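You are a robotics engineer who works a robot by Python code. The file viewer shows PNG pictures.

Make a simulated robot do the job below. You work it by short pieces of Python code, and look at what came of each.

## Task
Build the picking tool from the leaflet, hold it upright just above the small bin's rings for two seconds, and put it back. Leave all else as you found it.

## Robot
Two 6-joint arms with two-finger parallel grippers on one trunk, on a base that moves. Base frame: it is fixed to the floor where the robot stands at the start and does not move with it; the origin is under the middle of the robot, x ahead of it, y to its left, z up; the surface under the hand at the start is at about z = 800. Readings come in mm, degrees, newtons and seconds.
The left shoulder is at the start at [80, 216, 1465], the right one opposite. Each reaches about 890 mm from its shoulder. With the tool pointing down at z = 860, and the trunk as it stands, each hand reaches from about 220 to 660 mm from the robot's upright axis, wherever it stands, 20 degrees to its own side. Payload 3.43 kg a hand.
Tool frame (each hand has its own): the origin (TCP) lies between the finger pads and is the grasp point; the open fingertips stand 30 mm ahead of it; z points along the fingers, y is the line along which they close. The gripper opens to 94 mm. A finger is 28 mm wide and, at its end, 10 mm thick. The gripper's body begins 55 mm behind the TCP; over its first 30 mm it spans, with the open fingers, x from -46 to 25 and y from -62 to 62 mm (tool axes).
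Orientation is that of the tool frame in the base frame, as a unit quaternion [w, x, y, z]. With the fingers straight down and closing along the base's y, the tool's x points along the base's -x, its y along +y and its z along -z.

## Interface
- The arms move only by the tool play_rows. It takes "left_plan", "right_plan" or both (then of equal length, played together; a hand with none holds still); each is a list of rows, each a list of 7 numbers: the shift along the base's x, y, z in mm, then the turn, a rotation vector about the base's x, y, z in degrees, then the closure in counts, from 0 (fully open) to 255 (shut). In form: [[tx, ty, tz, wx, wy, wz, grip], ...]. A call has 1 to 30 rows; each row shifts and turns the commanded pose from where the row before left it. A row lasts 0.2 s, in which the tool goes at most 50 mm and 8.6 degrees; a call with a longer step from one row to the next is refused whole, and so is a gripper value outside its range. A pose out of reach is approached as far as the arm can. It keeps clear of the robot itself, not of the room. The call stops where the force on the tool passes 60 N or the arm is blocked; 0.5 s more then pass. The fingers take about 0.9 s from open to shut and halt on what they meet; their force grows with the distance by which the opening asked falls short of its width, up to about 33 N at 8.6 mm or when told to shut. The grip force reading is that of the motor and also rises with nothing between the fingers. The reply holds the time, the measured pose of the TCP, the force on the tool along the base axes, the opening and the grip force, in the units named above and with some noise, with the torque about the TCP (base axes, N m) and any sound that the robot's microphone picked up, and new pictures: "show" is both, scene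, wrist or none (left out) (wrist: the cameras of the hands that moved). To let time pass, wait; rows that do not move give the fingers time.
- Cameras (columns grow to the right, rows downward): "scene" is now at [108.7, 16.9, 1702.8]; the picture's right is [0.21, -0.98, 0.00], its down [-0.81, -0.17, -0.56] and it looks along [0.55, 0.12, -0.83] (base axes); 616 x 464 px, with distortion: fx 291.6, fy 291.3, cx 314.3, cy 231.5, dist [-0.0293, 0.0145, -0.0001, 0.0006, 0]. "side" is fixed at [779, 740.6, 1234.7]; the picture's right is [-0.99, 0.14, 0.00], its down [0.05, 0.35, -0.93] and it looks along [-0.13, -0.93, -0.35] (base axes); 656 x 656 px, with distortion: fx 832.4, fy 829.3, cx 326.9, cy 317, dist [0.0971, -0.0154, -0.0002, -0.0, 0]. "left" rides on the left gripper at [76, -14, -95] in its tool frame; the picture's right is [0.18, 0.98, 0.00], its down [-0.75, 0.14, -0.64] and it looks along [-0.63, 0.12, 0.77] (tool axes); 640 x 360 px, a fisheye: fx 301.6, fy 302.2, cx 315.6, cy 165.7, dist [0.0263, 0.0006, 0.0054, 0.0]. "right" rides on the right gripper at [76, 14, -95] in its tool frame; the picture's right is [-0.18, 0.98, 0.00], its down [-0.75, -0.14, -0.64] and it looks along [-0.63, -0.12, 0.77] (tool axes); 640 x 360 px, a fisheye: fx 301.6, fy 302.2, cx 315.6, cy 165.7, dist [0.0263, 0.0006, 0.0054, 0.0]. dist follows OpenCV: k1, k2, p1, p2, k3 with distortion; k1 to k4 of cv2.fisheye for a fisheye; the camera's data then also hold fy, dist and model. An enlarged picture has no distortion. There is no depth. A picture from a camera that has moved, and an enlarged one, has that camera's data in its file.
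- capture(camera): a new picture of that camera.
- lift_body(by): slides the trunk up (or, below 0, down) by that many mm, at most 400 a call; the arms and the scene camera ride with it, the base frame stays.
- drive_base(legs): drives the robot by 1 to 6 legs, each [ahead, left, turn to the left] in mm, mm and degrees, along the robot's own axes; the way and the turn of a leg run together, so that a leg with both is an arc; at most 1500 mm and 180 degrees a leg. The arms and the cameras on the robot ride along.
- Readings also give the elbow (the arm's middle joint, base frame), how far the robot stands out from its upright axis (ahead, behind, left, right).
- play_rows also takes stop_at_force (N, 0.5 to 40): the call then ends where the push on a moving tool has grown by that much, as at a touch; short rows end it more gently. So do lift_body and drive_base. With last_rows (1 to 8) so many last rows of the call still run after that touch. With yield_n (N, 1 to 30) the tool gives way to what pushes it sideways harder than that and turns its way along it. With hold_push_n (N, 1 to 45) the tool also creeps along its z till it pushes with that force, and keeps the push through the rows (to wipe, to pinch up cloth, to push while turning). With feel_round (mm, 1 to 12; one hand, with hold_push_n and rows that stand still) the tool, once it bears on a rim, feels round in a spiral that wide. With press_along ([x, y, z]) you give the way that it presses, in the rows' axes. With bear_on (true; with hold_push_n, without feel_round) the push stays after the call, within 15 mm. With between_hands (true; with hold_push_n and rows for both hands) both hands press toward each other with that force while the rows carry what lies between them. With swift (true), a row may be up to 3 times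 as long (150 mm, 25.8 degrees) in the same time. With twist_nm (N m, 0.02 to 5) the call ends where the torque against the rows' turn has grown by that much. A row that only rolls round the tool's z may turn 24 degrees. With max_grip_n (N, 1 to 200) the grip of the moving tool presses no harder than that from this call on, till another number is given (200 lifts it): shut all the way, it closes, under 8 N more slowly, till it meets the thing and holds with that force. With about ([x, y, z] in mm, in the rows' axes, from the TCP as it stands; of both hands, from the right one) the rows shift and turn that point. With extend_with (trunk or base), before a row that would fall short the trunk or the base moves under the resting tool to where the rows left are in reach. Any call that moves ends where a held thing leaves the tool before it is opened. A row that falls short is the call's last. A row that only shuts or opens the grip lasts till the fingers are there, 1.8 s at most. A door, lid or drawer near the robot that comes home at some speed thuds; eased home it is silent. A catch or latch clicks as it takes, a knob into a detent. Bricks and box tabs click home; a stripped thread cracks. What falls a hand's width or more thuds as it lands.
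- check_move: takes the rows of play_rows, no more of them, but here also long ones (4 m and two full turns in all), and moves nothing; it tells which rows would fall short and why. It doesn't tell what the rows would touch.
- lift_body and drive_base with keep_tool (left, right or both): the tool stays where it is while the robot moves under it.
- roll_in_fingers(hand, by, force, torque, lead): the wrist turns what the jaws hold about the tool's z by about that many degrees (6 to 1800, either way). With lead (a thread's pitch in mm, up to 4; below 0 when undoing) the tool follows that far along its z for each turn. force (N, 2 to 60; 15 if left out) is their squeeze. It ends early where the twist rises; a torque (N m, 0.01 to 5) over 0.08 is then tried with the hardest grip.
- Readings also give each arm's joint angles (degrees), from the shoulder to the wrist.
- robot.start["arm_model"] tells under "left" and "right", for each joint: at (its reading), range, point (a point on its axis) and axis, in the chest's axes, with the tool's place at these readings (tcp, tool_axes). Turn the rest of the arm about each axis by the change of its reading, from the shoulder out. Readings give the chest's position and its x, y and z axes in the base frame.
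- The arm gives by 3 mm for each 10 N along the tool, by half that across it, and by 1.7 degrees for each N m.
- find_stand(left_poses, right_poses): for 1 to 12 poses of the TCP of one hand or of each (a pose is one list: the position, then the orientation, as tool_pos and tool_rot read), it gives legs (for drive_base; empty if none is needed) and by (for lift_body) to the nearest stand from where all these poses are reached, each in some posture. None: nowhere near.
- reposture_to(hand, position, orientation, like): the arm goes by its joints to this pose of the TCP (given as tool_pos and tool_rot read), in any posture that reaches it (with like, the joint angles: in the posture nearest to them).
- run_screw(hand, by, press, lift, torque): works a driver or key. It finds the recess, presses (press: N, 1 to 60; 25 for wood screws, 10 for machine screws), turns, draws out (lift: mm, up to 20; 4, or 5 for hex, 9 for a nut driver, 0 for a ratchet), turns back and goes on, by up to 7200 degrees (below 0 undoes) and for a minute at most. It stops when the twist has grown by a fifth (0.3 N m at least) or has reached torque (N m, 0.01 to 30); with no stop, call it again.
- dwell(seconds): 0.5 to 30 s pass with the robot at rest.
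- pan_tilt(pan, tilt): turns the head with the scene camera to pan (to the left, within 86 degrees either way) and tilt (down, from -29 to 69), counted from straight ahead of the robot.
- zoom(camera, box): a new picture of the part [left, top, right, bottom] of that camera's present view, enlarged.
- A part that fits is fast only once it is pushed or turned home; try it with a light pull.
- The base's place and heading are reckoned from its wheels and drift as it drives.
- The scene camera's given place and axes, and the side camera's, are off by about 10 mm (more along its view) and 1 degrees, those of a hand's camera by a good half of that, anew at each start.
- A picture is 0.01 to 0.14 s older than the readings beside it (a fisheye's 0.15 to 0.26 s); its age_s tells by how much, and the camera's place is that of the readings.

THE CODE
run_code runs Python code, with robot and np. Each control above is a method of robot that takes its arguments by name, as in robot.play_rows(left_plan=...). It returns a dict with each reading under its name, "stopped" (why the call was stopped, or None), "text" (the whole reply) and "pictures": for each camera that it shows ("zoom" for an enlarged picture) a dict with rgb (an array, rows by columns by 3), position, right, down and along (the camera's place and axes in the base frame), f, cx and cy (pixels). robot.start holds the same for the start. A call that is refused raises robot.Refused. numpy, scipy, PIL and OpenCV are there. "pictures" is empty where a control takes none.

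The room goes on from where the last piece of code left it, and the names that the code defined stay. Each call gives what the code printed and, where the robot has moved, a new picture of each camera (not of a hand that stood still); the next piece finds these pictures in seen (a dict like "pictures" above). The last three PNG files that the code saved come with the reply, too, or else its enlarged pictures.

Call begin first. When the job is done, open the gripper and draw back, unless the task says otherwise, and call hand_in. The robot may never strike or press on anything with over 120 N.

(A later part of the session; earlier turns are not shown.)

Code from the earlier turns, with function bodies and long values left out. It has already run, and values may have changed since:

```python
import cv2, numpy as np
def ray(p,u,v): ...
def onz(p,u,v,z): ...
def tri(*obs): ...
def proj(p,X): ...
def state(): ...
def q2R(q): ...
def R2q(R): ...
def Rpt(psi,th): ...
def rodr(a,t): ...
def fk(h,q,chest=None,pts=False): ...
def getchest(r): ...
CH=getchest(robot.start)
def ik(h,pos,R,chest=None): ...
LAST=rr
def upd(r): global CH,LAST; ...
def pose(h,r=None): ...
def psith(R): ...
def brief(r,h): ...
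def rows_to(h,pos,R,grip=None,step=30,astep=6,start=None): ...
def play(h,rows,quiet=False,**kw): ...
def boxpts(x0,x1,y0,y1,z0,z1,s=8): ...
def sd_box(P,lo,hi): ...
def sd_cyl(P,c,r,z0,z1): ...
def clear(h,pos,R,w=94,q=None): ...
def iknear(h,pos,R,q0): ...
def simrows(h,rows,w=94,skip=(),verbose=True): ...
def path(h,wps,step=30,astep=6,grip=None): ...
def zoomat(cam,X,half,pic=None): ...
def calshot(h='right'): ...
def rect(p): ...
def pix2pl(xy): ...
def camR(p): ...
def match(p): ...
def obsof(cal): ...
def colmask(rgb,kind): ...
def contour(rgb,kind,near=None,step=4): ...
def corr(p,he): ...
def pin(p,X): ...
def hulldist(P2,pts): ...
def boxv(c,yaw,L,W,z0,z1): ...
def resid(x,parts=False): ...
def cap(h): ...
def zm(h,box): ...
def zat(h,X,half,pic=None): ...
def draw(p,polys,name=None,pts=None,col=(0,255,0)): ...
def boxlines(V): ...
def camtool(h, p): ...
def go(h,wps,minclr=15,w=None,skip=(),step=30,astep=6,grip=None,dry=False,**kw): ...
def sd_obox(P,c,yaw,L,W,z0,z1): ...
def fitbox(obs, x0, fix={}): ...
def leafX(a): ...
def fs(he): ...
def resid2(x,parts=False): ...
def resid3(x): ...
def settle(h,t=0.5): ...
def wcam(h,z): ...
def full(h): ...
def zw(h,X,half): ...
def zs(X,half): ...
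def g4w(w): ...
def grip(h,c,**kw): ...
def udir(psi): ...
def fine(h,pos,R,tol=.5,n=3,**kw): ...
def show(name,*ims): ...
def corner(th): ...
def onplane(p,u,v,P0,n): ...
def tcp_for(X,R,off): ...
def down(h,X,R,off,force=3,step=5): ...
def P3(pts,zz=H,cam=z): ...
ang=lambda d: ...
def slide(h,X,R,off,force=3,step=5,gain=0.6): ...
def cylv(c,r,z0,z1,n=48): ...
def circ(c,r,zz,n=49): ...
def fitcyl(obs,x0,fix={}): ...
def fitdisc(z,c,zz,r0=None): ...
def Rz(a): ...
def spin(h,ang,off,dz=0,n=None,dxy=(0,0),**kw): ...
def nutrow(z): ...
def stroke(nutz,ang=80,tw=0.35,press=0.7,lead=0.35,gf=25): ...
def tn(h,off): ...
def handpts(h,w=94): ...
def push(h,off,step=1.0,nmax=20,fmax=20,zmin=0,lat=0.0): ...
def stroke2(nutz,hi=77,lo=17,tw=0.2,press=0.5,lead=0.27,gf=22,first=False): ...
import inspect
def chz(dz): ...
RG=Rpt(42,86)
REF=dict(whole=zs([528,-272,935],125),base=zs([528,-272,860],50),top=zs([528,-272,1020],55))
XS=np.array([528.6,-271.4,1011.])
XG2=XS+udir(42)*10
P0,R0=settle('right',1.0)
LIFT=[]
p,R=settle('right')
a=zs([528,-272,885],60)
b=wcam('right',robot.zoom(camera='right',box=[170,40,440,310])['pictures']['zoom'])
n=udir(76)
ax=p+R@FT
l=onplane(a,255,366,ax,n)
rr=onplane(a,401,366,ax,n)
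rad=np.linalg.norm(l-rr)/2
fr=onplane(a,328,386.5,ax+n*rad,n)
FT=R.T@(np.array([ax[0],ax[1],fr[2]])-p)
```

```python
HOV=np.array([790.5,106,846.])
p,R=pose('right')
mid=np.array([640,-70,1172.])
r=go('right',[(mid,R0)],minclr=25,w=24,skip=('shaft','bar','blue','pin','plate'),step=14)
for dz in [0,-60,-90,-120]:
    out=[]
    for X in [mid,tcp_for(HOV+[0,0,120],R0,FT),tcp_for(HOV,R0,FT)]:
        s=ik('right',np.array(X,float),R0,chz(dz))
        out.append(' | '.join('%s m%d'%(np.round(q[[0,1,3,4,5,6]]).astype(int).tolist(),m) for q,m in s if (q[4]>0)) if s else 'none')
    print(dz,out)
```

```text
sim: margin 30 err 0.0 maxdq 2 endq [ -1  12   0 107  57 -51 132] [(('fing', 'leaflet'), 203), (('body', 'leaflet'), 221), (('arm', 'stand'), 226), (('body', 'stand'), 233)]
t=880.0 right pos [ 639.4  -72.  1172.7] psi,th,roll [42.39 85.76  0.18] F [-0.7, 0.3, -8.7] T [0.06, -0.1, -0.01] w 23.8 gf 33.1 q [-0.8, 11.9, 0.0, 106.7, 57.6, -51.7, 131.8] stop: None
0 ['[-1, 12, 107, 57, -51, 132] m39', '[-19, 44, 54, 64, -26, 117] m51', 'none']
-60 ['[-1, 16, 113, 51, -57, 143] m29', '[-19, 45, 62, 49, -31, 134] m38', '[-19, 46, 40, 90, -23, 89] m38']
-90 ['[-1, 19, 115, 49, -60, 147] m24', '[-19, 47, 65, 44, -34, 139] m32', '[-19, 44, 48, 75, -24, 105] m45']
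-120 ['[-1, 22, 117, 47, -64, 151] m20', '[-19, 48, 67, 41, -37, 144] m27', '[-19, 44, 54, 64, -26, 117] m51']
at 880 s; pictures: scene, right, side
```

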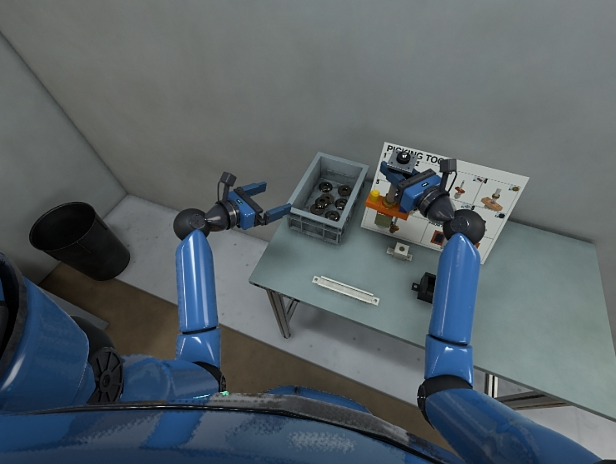

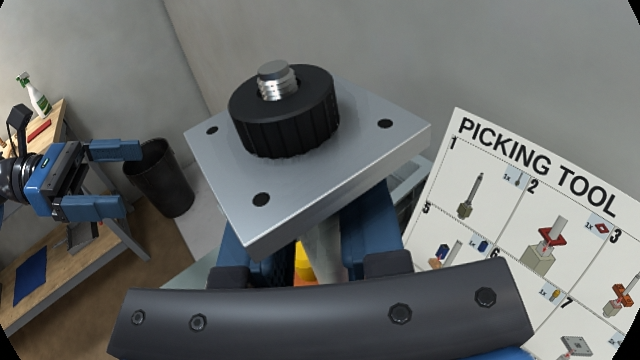

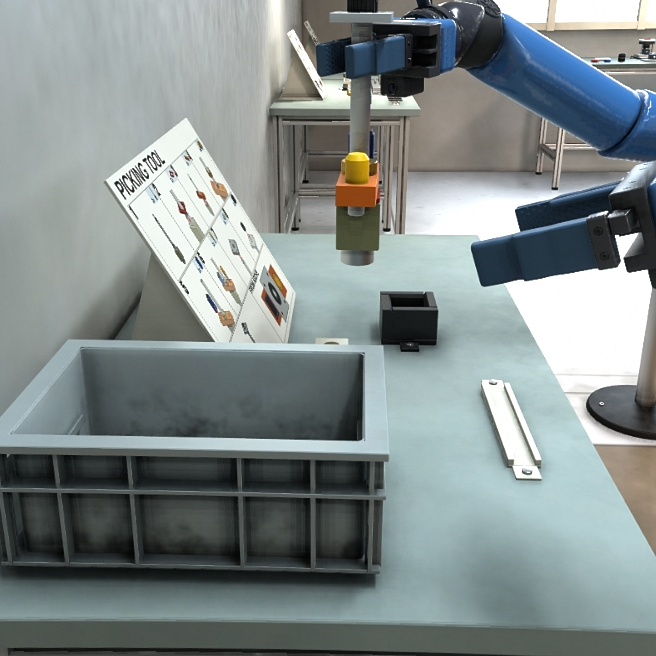

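```python
r=upd(robot.lift_body(by=-90,keep_tool='both'));brief(r,'right');brief(r,'left');print(CH[0])
SK=('shaft','bar','blue','pin','plate')
r=go('right',[(tcp_for(HOV+[0,0,120],R0,FT),R0)],minclr=25,w=24,skip=SK,step=12)
p,R=settle('right');print('foot',p+R@FT,psith(R))
print('dry down');go('right',[(tcp_for(HOV,R0,FT),R0)],minclr=25,w=24,skip=SK,step=12,dry=True)
settle('left');a=zw('left',[790,105,900],100);show('a.png',a)
```

```text
t=882.0 right pos [ 640.6  -72.9 1172.9] psi,th,roll [42.46 85.94  0.16] F [0.5, -0.1, -9.2] T [0.06, -0.08, 0.02] w 23.8 gf 32.9 q [-0.8, 19.3, 0.0, 114.9, 49.3, -61.0, 146.7] stop: None
t=882.0 left pos [ 561.7  227.8 1079.2] psi,th,roll [-34.81  70.16   0.16] F [0.2, 0.2, -0.5] T [0.04, -0.02, 0.03] w 93.8 gf 0.1 q [20.9, 7.1, 0.0, 124.2, 52.2, -79.8, 141.1] stop: None
[   2.1   -0.4 1322.3]
  sim: margin 25 err 0.0 maxdq 4 endq [-19  47   0  65  44 -35 140] [(('body', 'leaflet'), 108), (('fing', 'leaflet'), 128), (('back', 'leaflet'), 141), (('arm', 'stand'), 188)]
t=886.8 right pos [ 796.4  115.5 1169. ] psi,th,roll [42.01 85.63 -0.38] F [0.2, 0.2, -8.7] T [0.05, -0.07, 0.01] w 23.8 gf 33.1 q [-18.9, 46.3, 0.0, 66.2, 42.9, -35.0, 141.2] stop: None
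foot [787.21 107.41 963.1 ] [41.96 85.64 -0.41]
dry down
  sim: margin 33 err 0.0 maxdq 5 endq [-19  44   0  49  74 -24 106] [(('body', 'leaflet'), 60), (('back', 'leaflet'), 83), (('fing', 'leaflet'), 88), (('body', 'bin'), 90)]
at 888 s; pictures: scene, right, side, a.png
```

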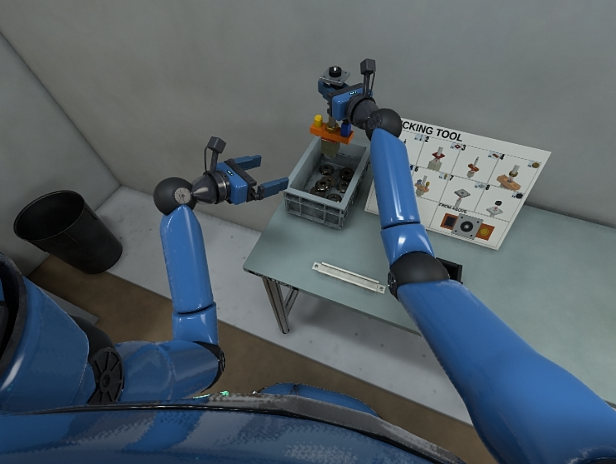

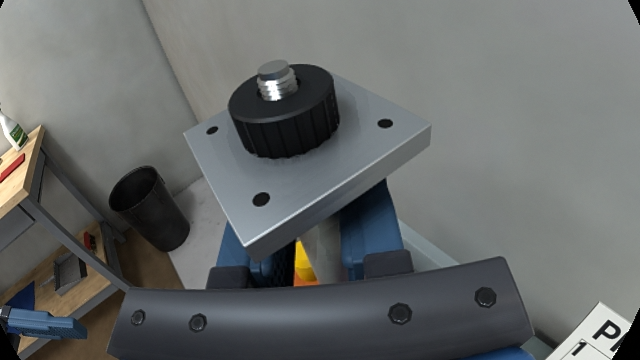

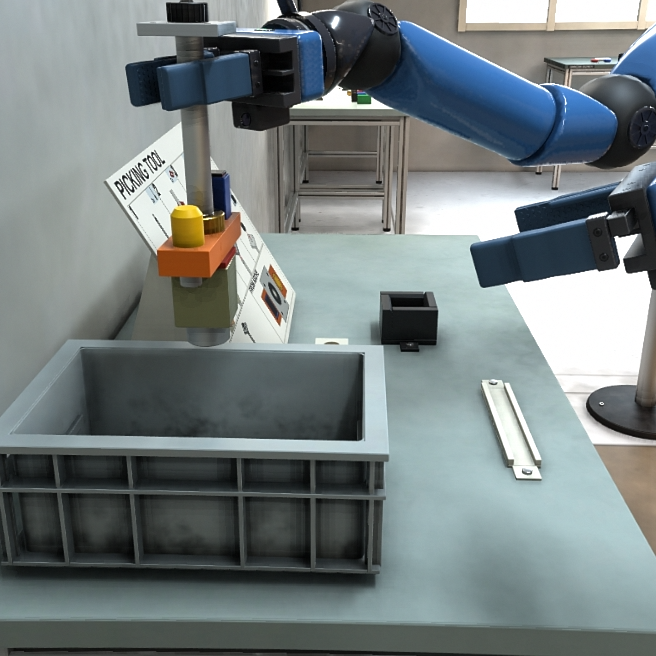

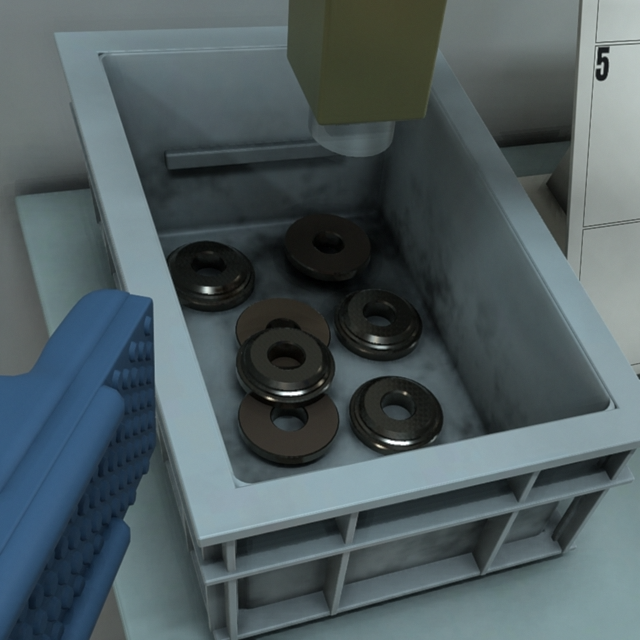

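```python
REF['rings']=a
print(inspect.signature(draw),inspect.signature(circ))
r=slide('right',HOV+[0,0,80],R0,FT,force=2.5,step=5,gain=0.8)
r=slide('right',HOV+[0,0,35],R0,FT,force=2.5,step=5,gain=0.8)
def ringpts(c,rad): 
    t=np.linspace(0,2*np.pi,60);return np.array(c)+np.stack([rad*np.cos(t),rad*np.sin(t),0*t],1)
def over(pic,curves):
    im=pic['rgb'].copy()
    for C in curves:
        for u,v in proj(pic,C): cv2.circle(im,(int(round(u)),int(round(v))),1,(255,0,255),-1)
    return im
p,R=settle('right');f=p+R@FT
settle('left');a=zw('left',[790,105,870],70)
b=zs(f+[0,0,130],170)
show('a.png',over(a,[ringpts(f,17),ringpts([794.5,126.7,831],18)]));show('b.png',b)
```

```text
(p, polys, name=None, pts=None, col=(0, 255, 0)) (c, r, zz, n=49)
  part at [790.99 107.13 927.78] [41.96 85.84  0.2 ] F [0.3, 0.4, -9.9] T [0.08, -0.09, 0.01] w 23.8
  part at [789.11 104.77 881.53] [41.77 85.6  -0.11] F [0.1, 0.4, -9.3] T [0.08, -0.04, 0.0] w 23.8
at 896 s; pictures: scene, right, side, a.png, b.png
```

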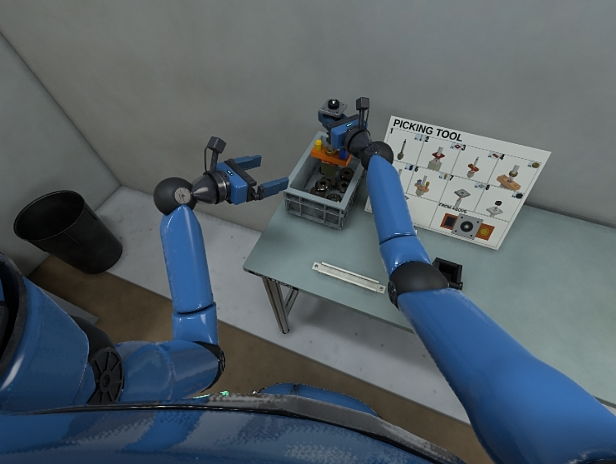

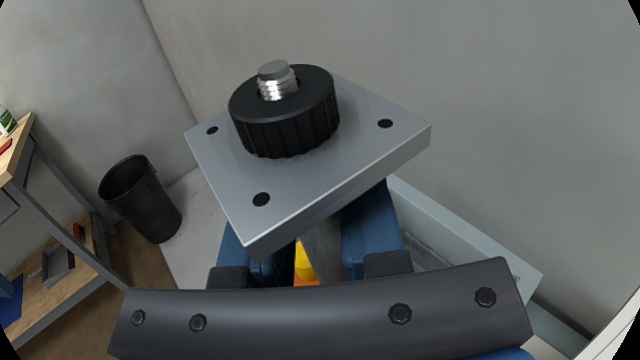

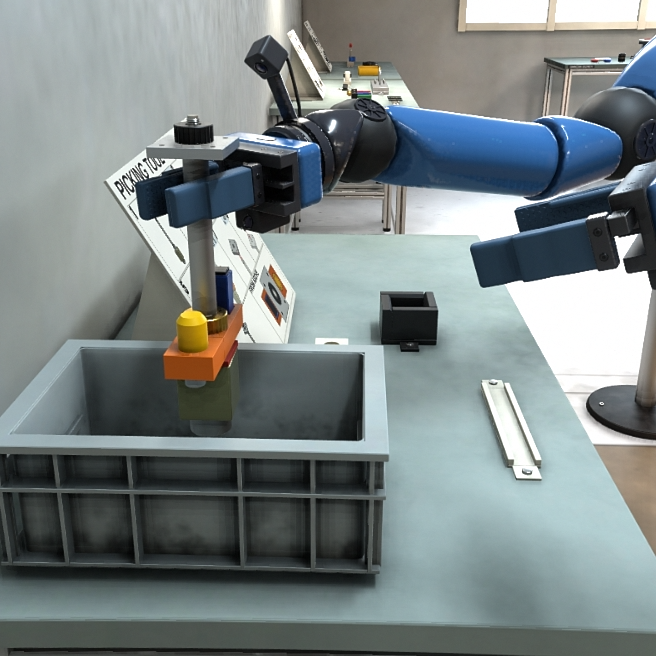

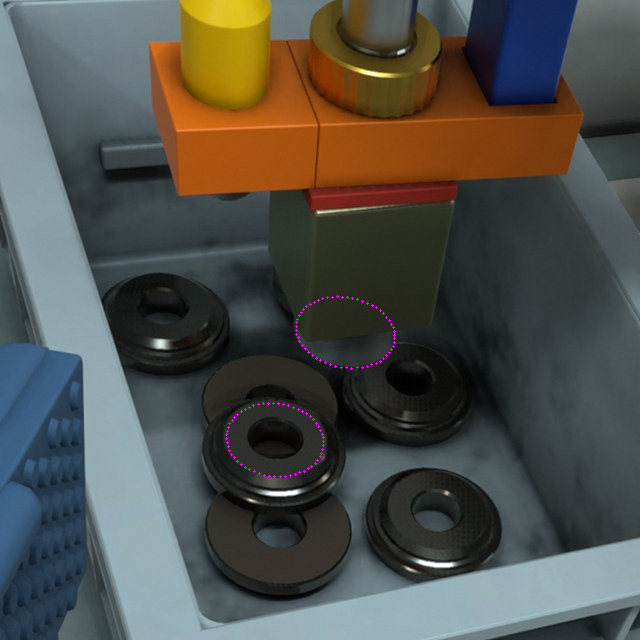

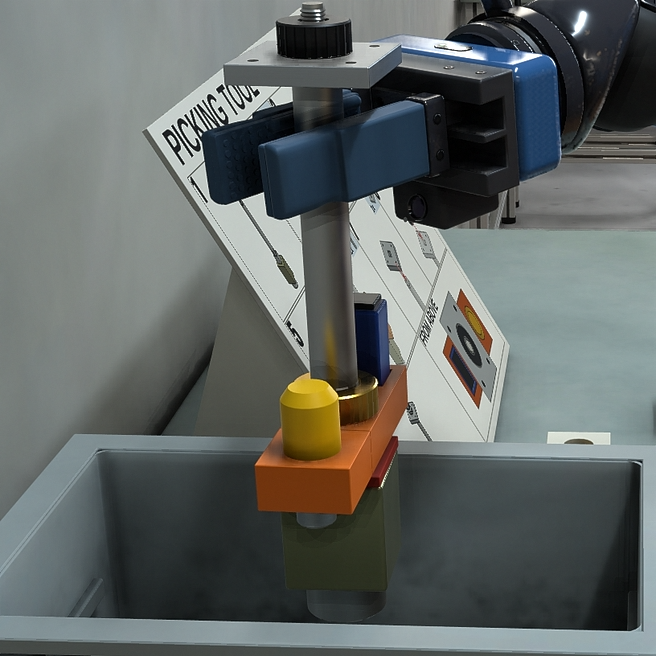

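```python
ok=True
for z in [866,855,847]:
    r=slide('right',[790.5,107,z],R0,FT,force=2.0,step=3,gain=0.6)
    F=LAST.get('right_mean force',LAST['right_wrist_force']);print('   mean F',F)
    if r['stopped'] or abs(F[2]+9.1)>1.2: ok=False;break
if ok:
    t0=LAST['time_s'];r=upd(robot.dwell(seconds=4));brief(r,'right');print('held from',t0,'to',r['time_s'],r.get('right_mean force'))
p,R=settle('right');f=p+R@FT
up=R@R0.T@np.array([0,0,1.]);print('foot',f,'tilt',np.degrees(np.arccos(up[2])))
settle('left');a=zw('left',[790,105,860],60)
b=zs(f+[0,0,140],170)
show('a.png',a,over(a,[ringpts(f,17),ringpts([794.5,126.7,831],18)]));show('b.png',b)
```

```text
part at [792.66 106.67 864.77] [42.44 85.74 -0.22] F [0.0, 0.0, -9.6] T [0.08, -0.09, -0.03] w 23.8
   mean F [-0.15, 0.65, -9.54]
  part at [789.64 105.97 855.16] [41.91 85.8  -0.18] F [0.0, 0.5, -10.5] T [0.05, -0.08, 0.04] w 23.8
   mean F [-0.02, 0.19, -9.34]
  part at [790.15 107.46 847.56] [41.95 85.88 -0.24] F [0.9, 0.6, -8.5] T [0.07, -0.02, 0.03] w 23.8
   mean F [-0.24, -0.23, -9.49]
t=906.6 right pos [ 798.8  114.5 1052.1] psi,th,roll [41.76 85.83 -0.2 ] F [0.1, 0.6, -8.9] T [0.09, -0.08, 0.02] w 23.8 gf 33.1 q [-18.9, 43.8, 0.0, 49.6, 72.1, -24.2, 108.0] stop: None
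held from 902.6 to 906.6 [0.11, 0.04, -9.12]
foot [790.35 107.49 847.53] tilt 0.1629347493972003
at 908 s; pictures: scene, right, side, a.png, b.png
```

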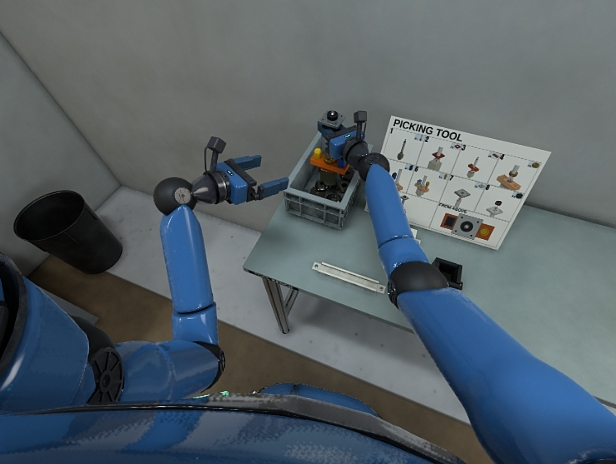

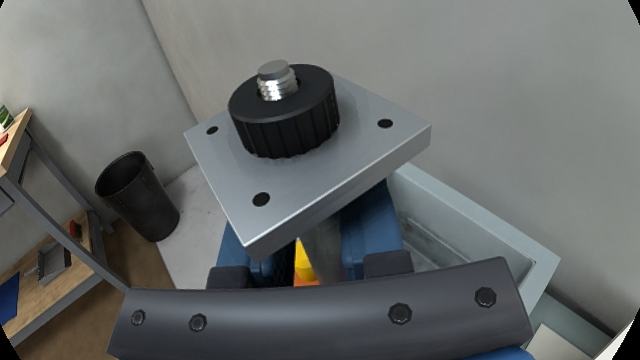

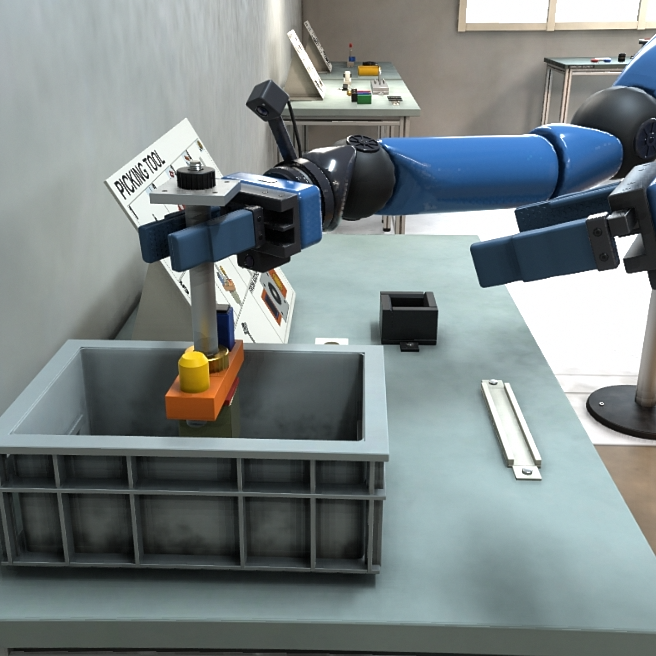

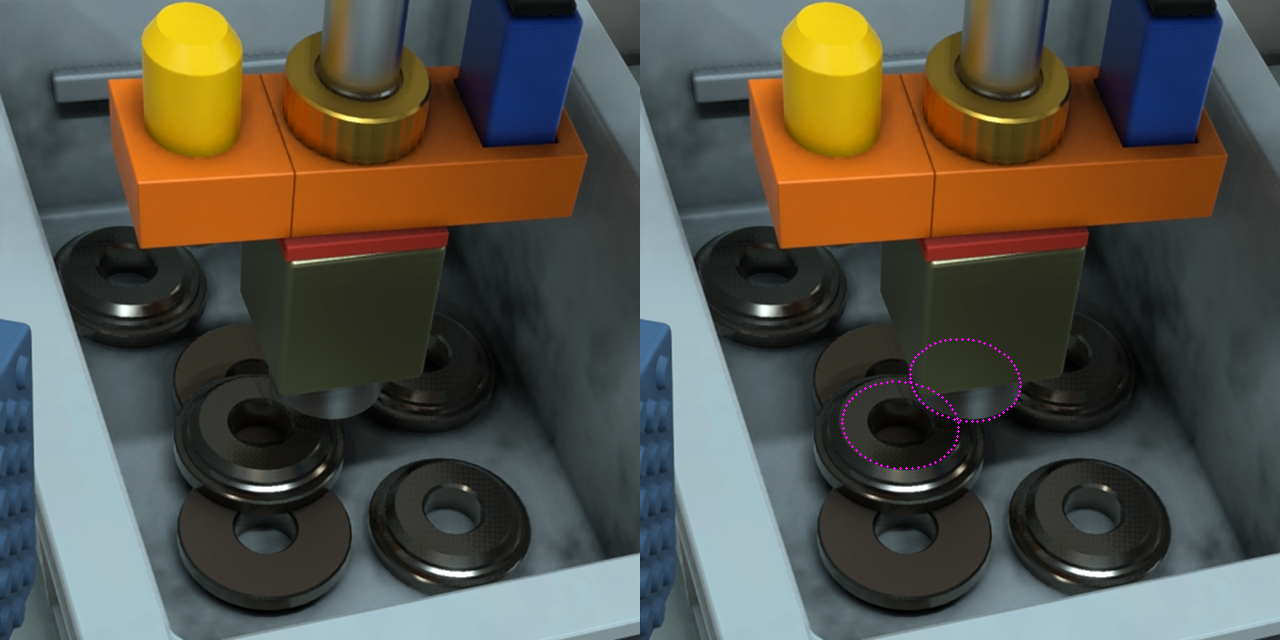

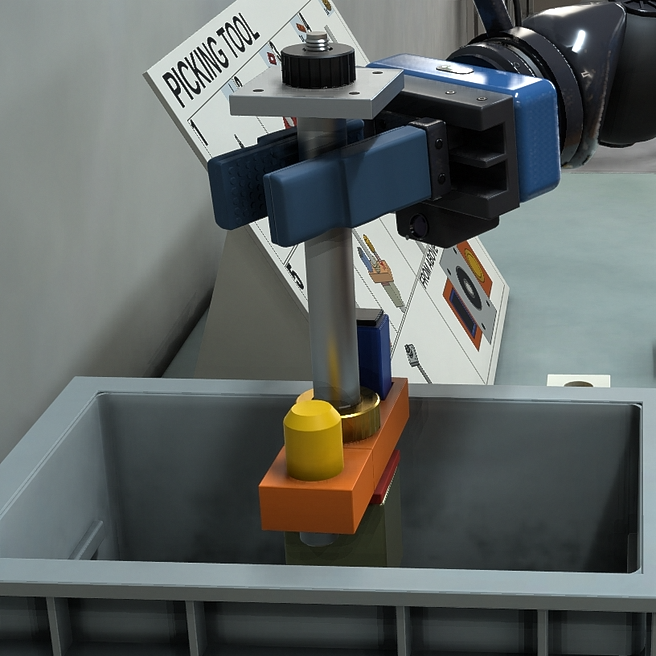

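```python
r=slide('right',[790.5,106.5,841.5],R0,FT,force=2.0,step=2,gain=0.5)
t0=LAST['time_s'];r=upd(robot.dwell(seconds=3));print('held',t0,r['time_s'],r.get('right_mean force'))
p,R=settle('right');f=p+R@FT;print('foot',f)
settle('left');a=zw('left',[790,105,860],60)
r=play('right',[[0,0,5,0,0,0,255]]*6,stop_at_force=4)
r=play('right',[[0,0,9.5,0,0,0,255]]*10)
p,R=settle('right');print('foot',p+R@FT,LAST.get('right_mean force'))
settle('left');b=zw('left',[790,105,900],100)
show('a.png',a);show('b.png',REF['rings'],b)
```

```text
part at [789.83 106.38 841.17] [41.95 85.8  -0.26] F [-0.1, -0.8, -9.9] T [0.08, -0.08, 0.0] w 23.8
held 909.8 912.8 [-0.03, 0.05, -9.17]
foot [789.82 106.38 841.17]
t=915.4 right pos [ 797.9  115.7 1076.9] psi,th,roll [42.31 86.21 -0.08] F [0.8, 0.2, -9.8] T [0.08, -0.07, 0.01] w 23.8 gf 33.0 q [-18.8, 43.9, 0.0, 53.5, 65.5, -26.0, 115.3] stop: None
t=917.8 right pos [ 797.7  114.2 1171.3] psi,th,roll [42.38 86.18 -0.  ] F [0.1, 0.3, -9.4] T [0.05, -0.08, 0.0] w 23.8 gf 32.9 q [-18.7, 46.5, 0.0, 65.7, 44.8, -34.7, 139.2] stop: None
foot [789.84 105.32 965.47] [-0.43, -0.39, -8.89]
at 919 s; pictures: scene, right, side, a.png, b.png
```

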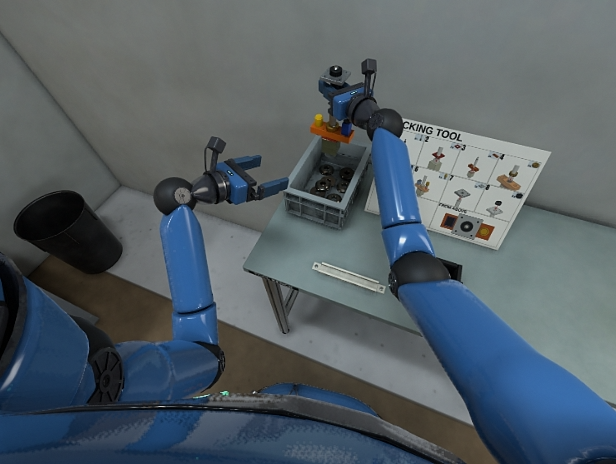

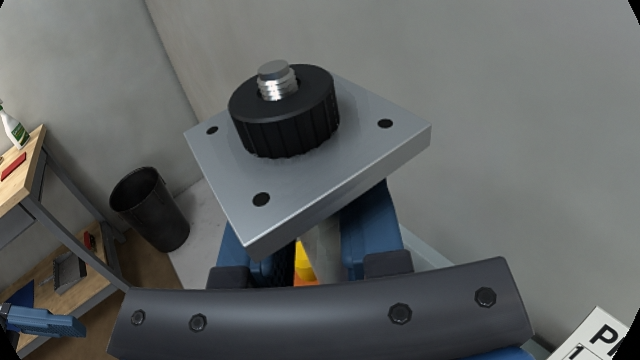

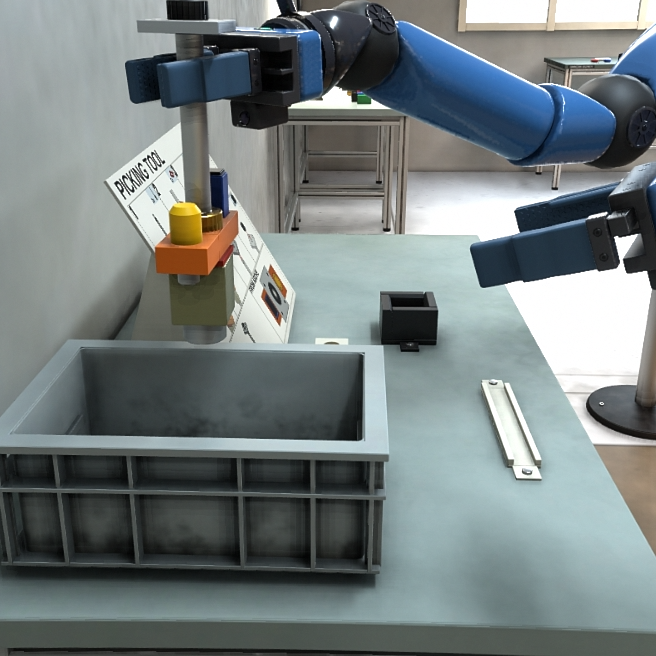

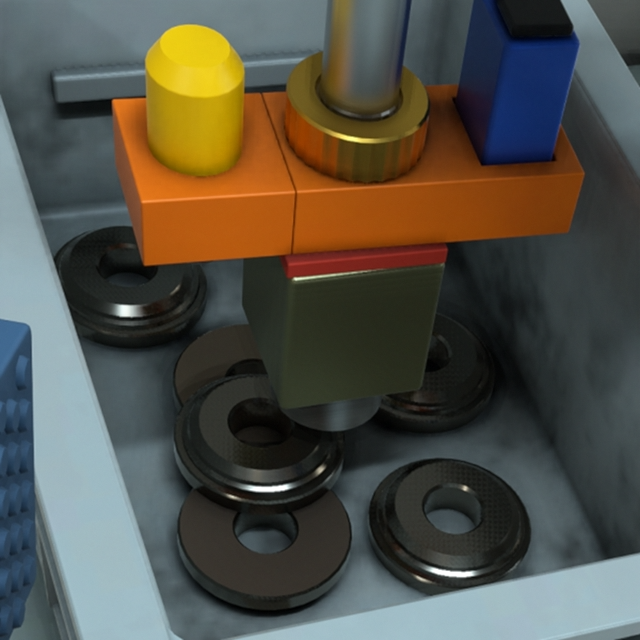

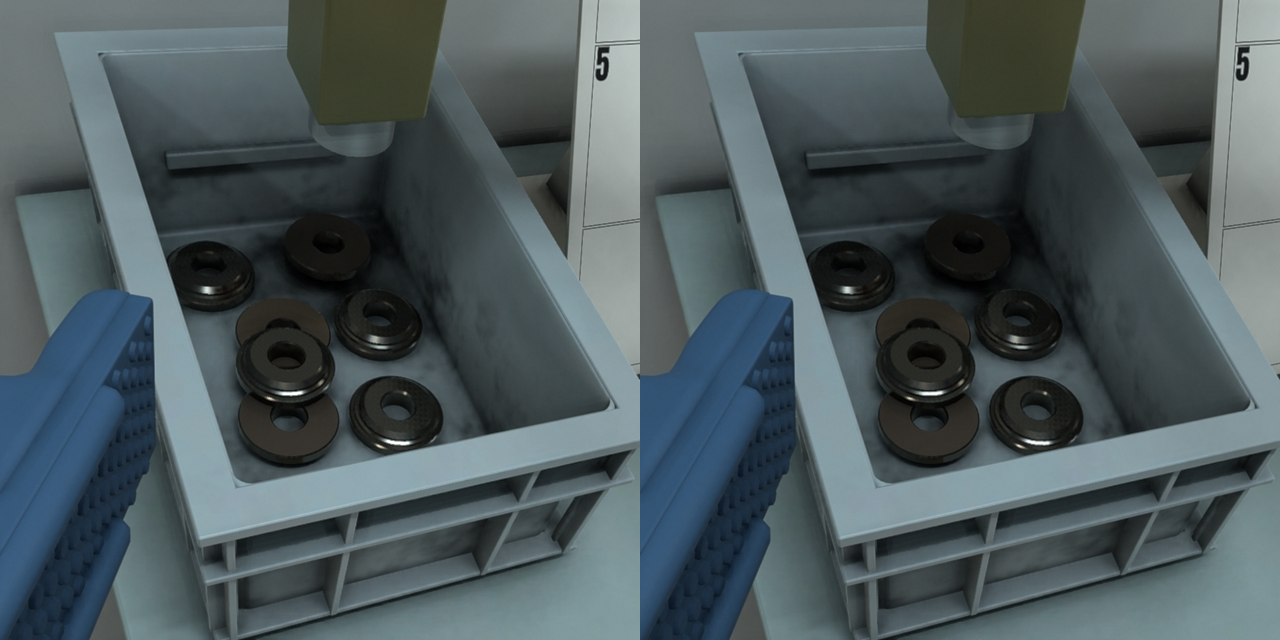

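```python
r=go('right',[(mid,R0)],minclr=25,w=24,skip=SK,step=12)
r=upd(robot.lift_body(by=90,keep_tool='both'));brief(r,'right');print(CH[0])
r=go('right',[(P0+[0,0,158],R0),(P0+[0,0,85],R0)],minclr=25,w=24,skip=SK,step=12)
F0=P0+R0@FT;print('seat foot',F0)
r=slide('right',F0+[0,0,69.6],R0,FT,force=2.5,step=4,gain=0.8)
p,R=settle('right')
a=zs([528,-272,885],60);b=wcam('right',robot.zoom(camera='right',box=[170,40,440,310])['pictures']['zoom'])
show('a.png',REF['out'],a);show('b.png',REF['wz'],b)
```

```text
sim: margin 24 err 0.0 maxdq 3 endq [ -1  19   0 115  48 -61 148] [(('body', 'leaflet'), 114), (('fing', 'leaflet'), 129), (('back', 'leaflet'), 146), (('arm', 'table'), 188)]
t=923.6 right pos [ 640.1  -67.8 1172.8] psi,th,roll [41.72 85.66 -0.  ] F [0.5, 0.4, -10.0] T [0.08, -0.07, 0.02] w 23.8 gf 32.9 q [-1.7, 19.3, 0.0, 115.4, 47.4, -60.7, 148.3] stop: None
t=925.7 right pos [ 640.   -67.7 1172.9] psi,th,roll [41.72 85.66 -0.  ] F [0.1, 0.2, -9.8] T [0.1, -0.07, -0.03] w 23.8 gf 32.8 q [-1.7, 12.2, 0.0, 107.7, 55.2, -51.5, 134.4] stop: None
[   2.1   -0.7 1409.6]
  sim: margin 30 err 0.0 maxdq 2 endq [ 31   1   0 107  81 -76 110] [(('body', 'stand'), 162), (('back', 'stand'), 183), (('fing', 'stand'), 187), (('fing', 'leaflet'), 207)]
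t=931.9 right pos [ 537.  -262.9 1096.5] psi,th,roll [42.23 85.66 -0.02] F [-0.1, 0.0, -9.8] T [0.09, -0.1, 0.02] w 23.8 gf 32.8 q [31.2, 1.1, 0.0, 107.4, 80.5, -75.8, 110.3] stop: None
seat foot [ 528.3  -272.1   807.61]
  part at [ 528.76 -273.39  879.15] [41.92 85.8  -0.11] F [-0.8, 0.4, -10.8] T [0.07, -0.09, 0.01] w 23.8
at 935 s; pictures: scene, right, side, a.png, b.png
```

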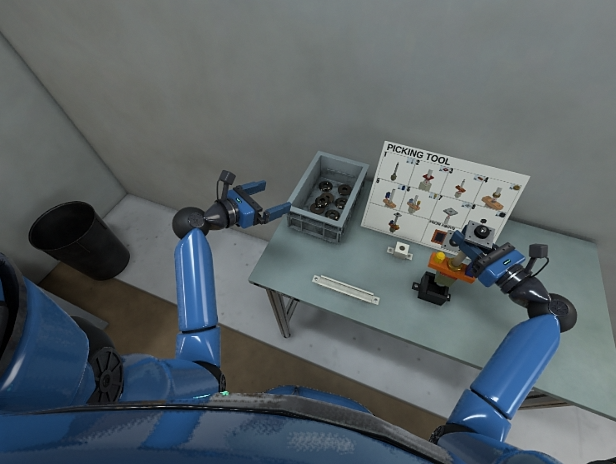

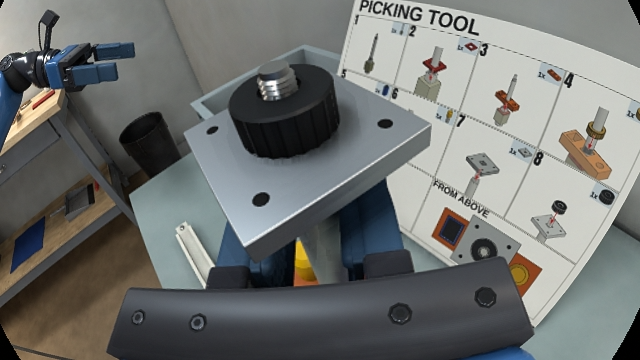

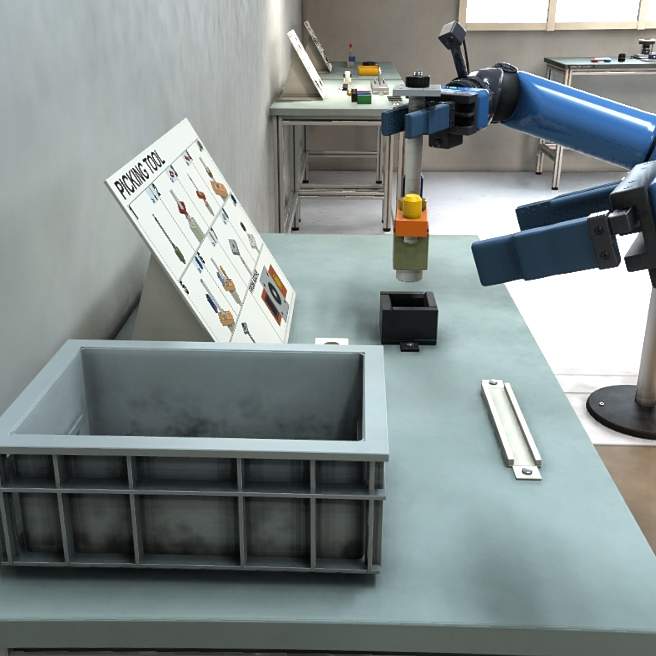

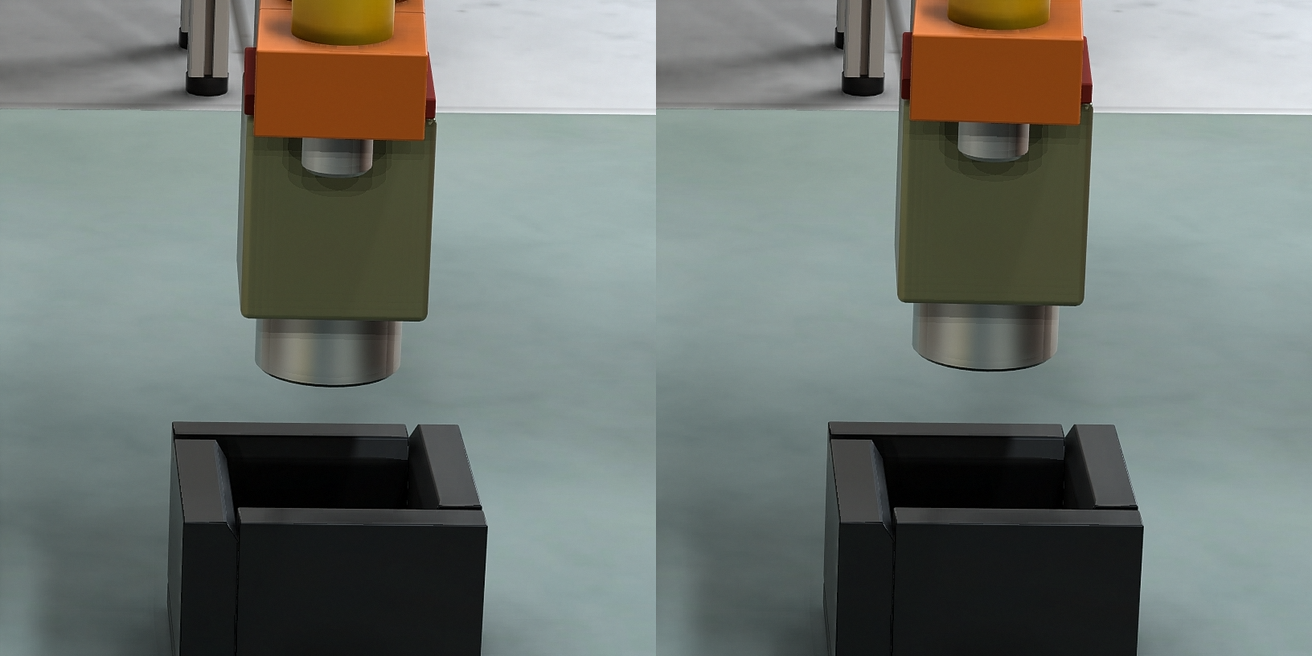

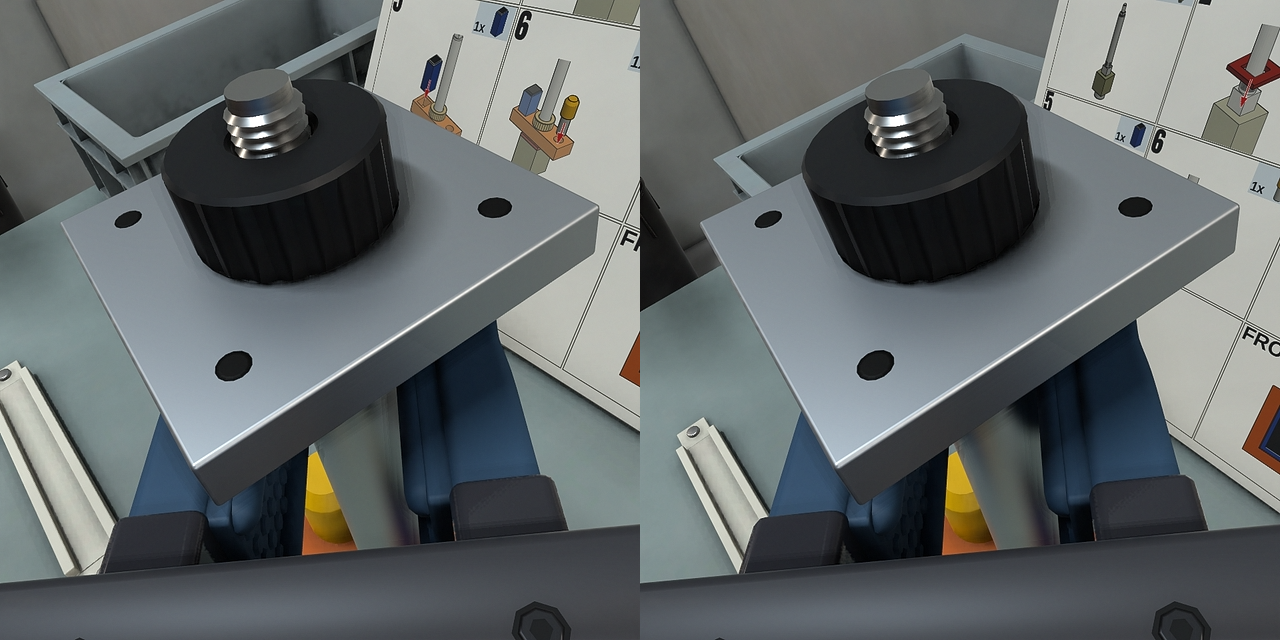

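```python
RS=Rz(1.2)@R0
for dz in [40,28,18,8]:
    r=slide('right',F0+[0,0,dz],RS,FT,force=3,step=3,gain=0.7)
    F=LAST.get('right_mean force',LAST['right_wrist_force']);print('   mean F',F)
    if r['stopped'] or np.hypot(F[0],F[1])>3 or F[2]>-6: break
a=zs([528,-272,860],50);show('a.png',REF['base'],a)
```

```text
part at [ 528.94 -271.9   847.03] [42.81 86.17 -0.26] F [1.1, 0.2, -9.0] T [0.05, -0.05, -0.02] w 23.8
   mean F [0.32, -0.06, -9.34]
  part at [ 529.51 -271.42  835.53] [43.28 85.7  -0.09] F [-0.6, -1.0, -9.0] T [0.09, -0.09, 0.05] w 23.8
   mean F [-0.58, 0.43, -9.56]
  part at [ 529.17 -272.39  825.78] [43.27 85.84 -0.15] F [0.0, 0.9, -9.4] T [0.17, -0.1, 0.02] w 23.8
   mean F [0.0, 0.42, -9.47]
  part at [ 527.99 -272.07  815.97] [43.29 85.69 -0.05] F [-0.3, -0.4, -9.4] T [0.06, -0.03, 0.0] w 23.8
   mean F [0.23, 0.15, -9.21]
at 945 s; pictures: scene, right, side, a.png
```

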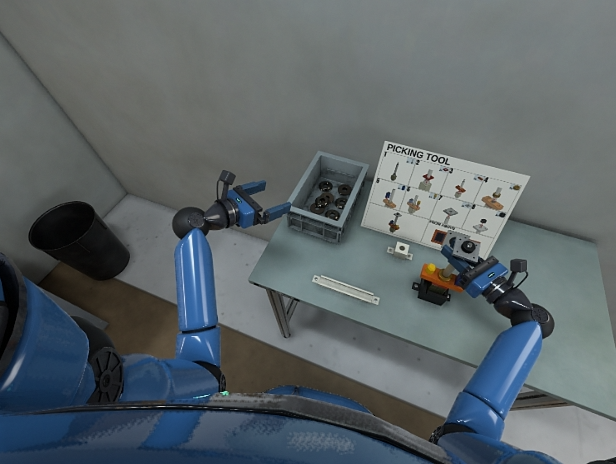

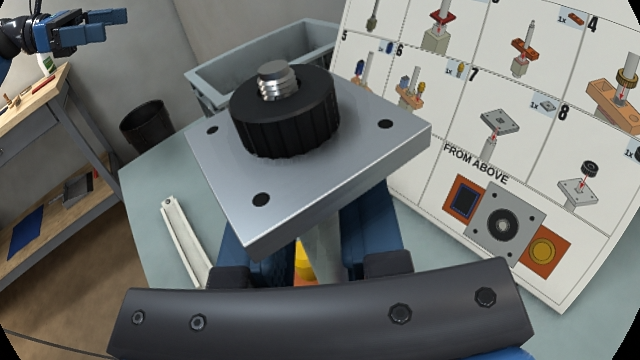

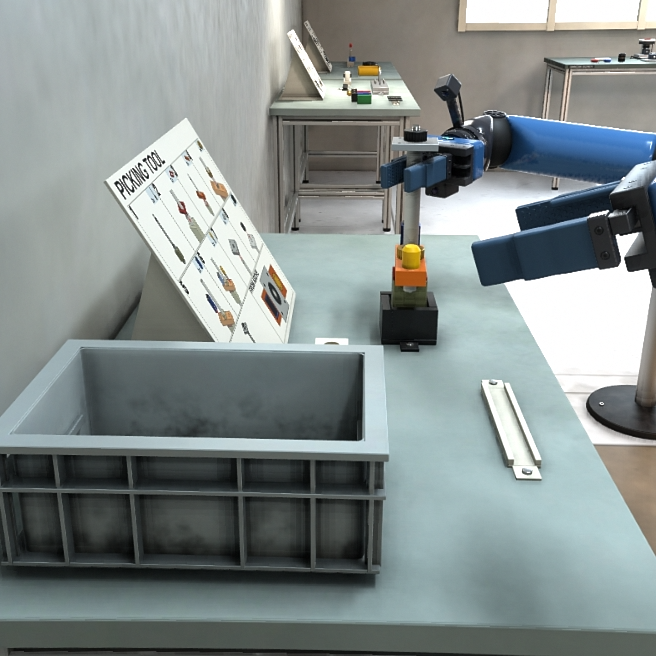

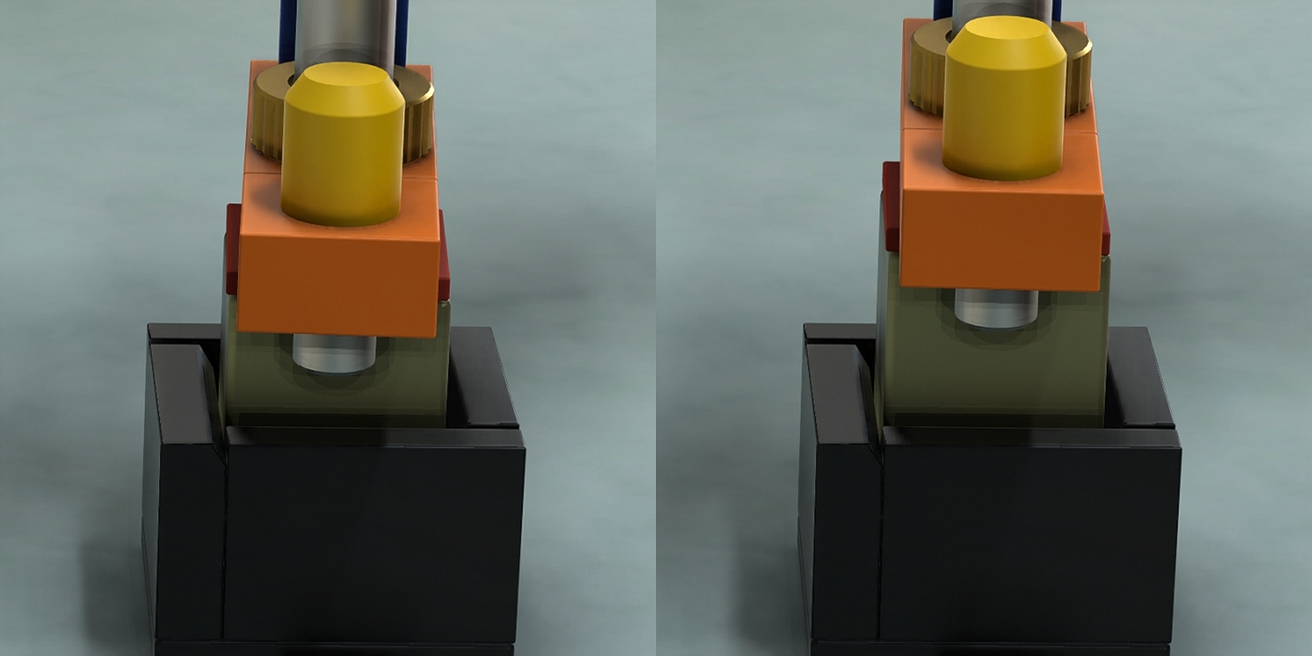

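```python
r=push('right',FT,step=1.2,nmax=14,fmax=-1.0,zmin=803)
p,R=settle('right');print(p-P0,LAST.get('right_mean force'))
a=zs([528,-272,860],50);show('a.png',REF['base'],a)
```

```text
[ 527.71 -270.94  815.69] [43.18 85.64  0.02] F [-0.28 -0.16 -9.38] T [-0.03 -0.01  0.01] 23.8 []
[ 527.55 -270.79  813.65] [43.33 85.85 -0.08] F [ 0.11  0.3  -9.18] T [-0.03 -0.13 -0.04] 23.8 []
[ 527.51 -272.37  813.49] [43.25 85.67 -0.06] F [ 0.27 -0.13 -9.45] T [-0.07  0.09  0.  ] 23.8 []
[ 527.98 -271.6   811.17] [43.36 85.77 -0.11] F [ 0.    0.03 -9.59] T [ 0.04 -0.05  0.03] 23.8 []
[ 526.87 -271.63  809.96] [43.43 85.8  -0.19] F [ 0.21  0.49 -9.59] T [-0.08 -0.03  0.01] 23.8 []
[ 528.28 -272.07  808.47] [43.29 85.74 -0.03] F [ 0.    0.19 -9.14] T [-0.02  0.12 -0.02] 23.8 []
[ 527.47 -272.23  807.16] [43.43 85.8  -0.19] F [ 0.03  0.36 -9.6 ] T [-0.07 -0.09 -0.01] 23.8 []
[ 527.35 -271.66  806.86] [43.26 85.82 -0.  ] F [ 0.32  0.31 -7.19] T [-0.06 -0.09 -0.04] 23.8 []
[ 527.11 -272.04  806.89] [43.18 85.64  0.02] F [-0.47  0.14 -1.11] T [ 0.01 -0.17  0.01] 23.8 []
[ 527.09 -271.94  806.88] [43.36 85.71  0.04] F [ 0.98 -0.08  2.86] T [-0.07  0.02  0.02] 23.8 []
[-0.9   0.55 -1.04] [0.86, 0.54, 3.07]
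at 955 s; pictures: scene, right, side, a.png
```

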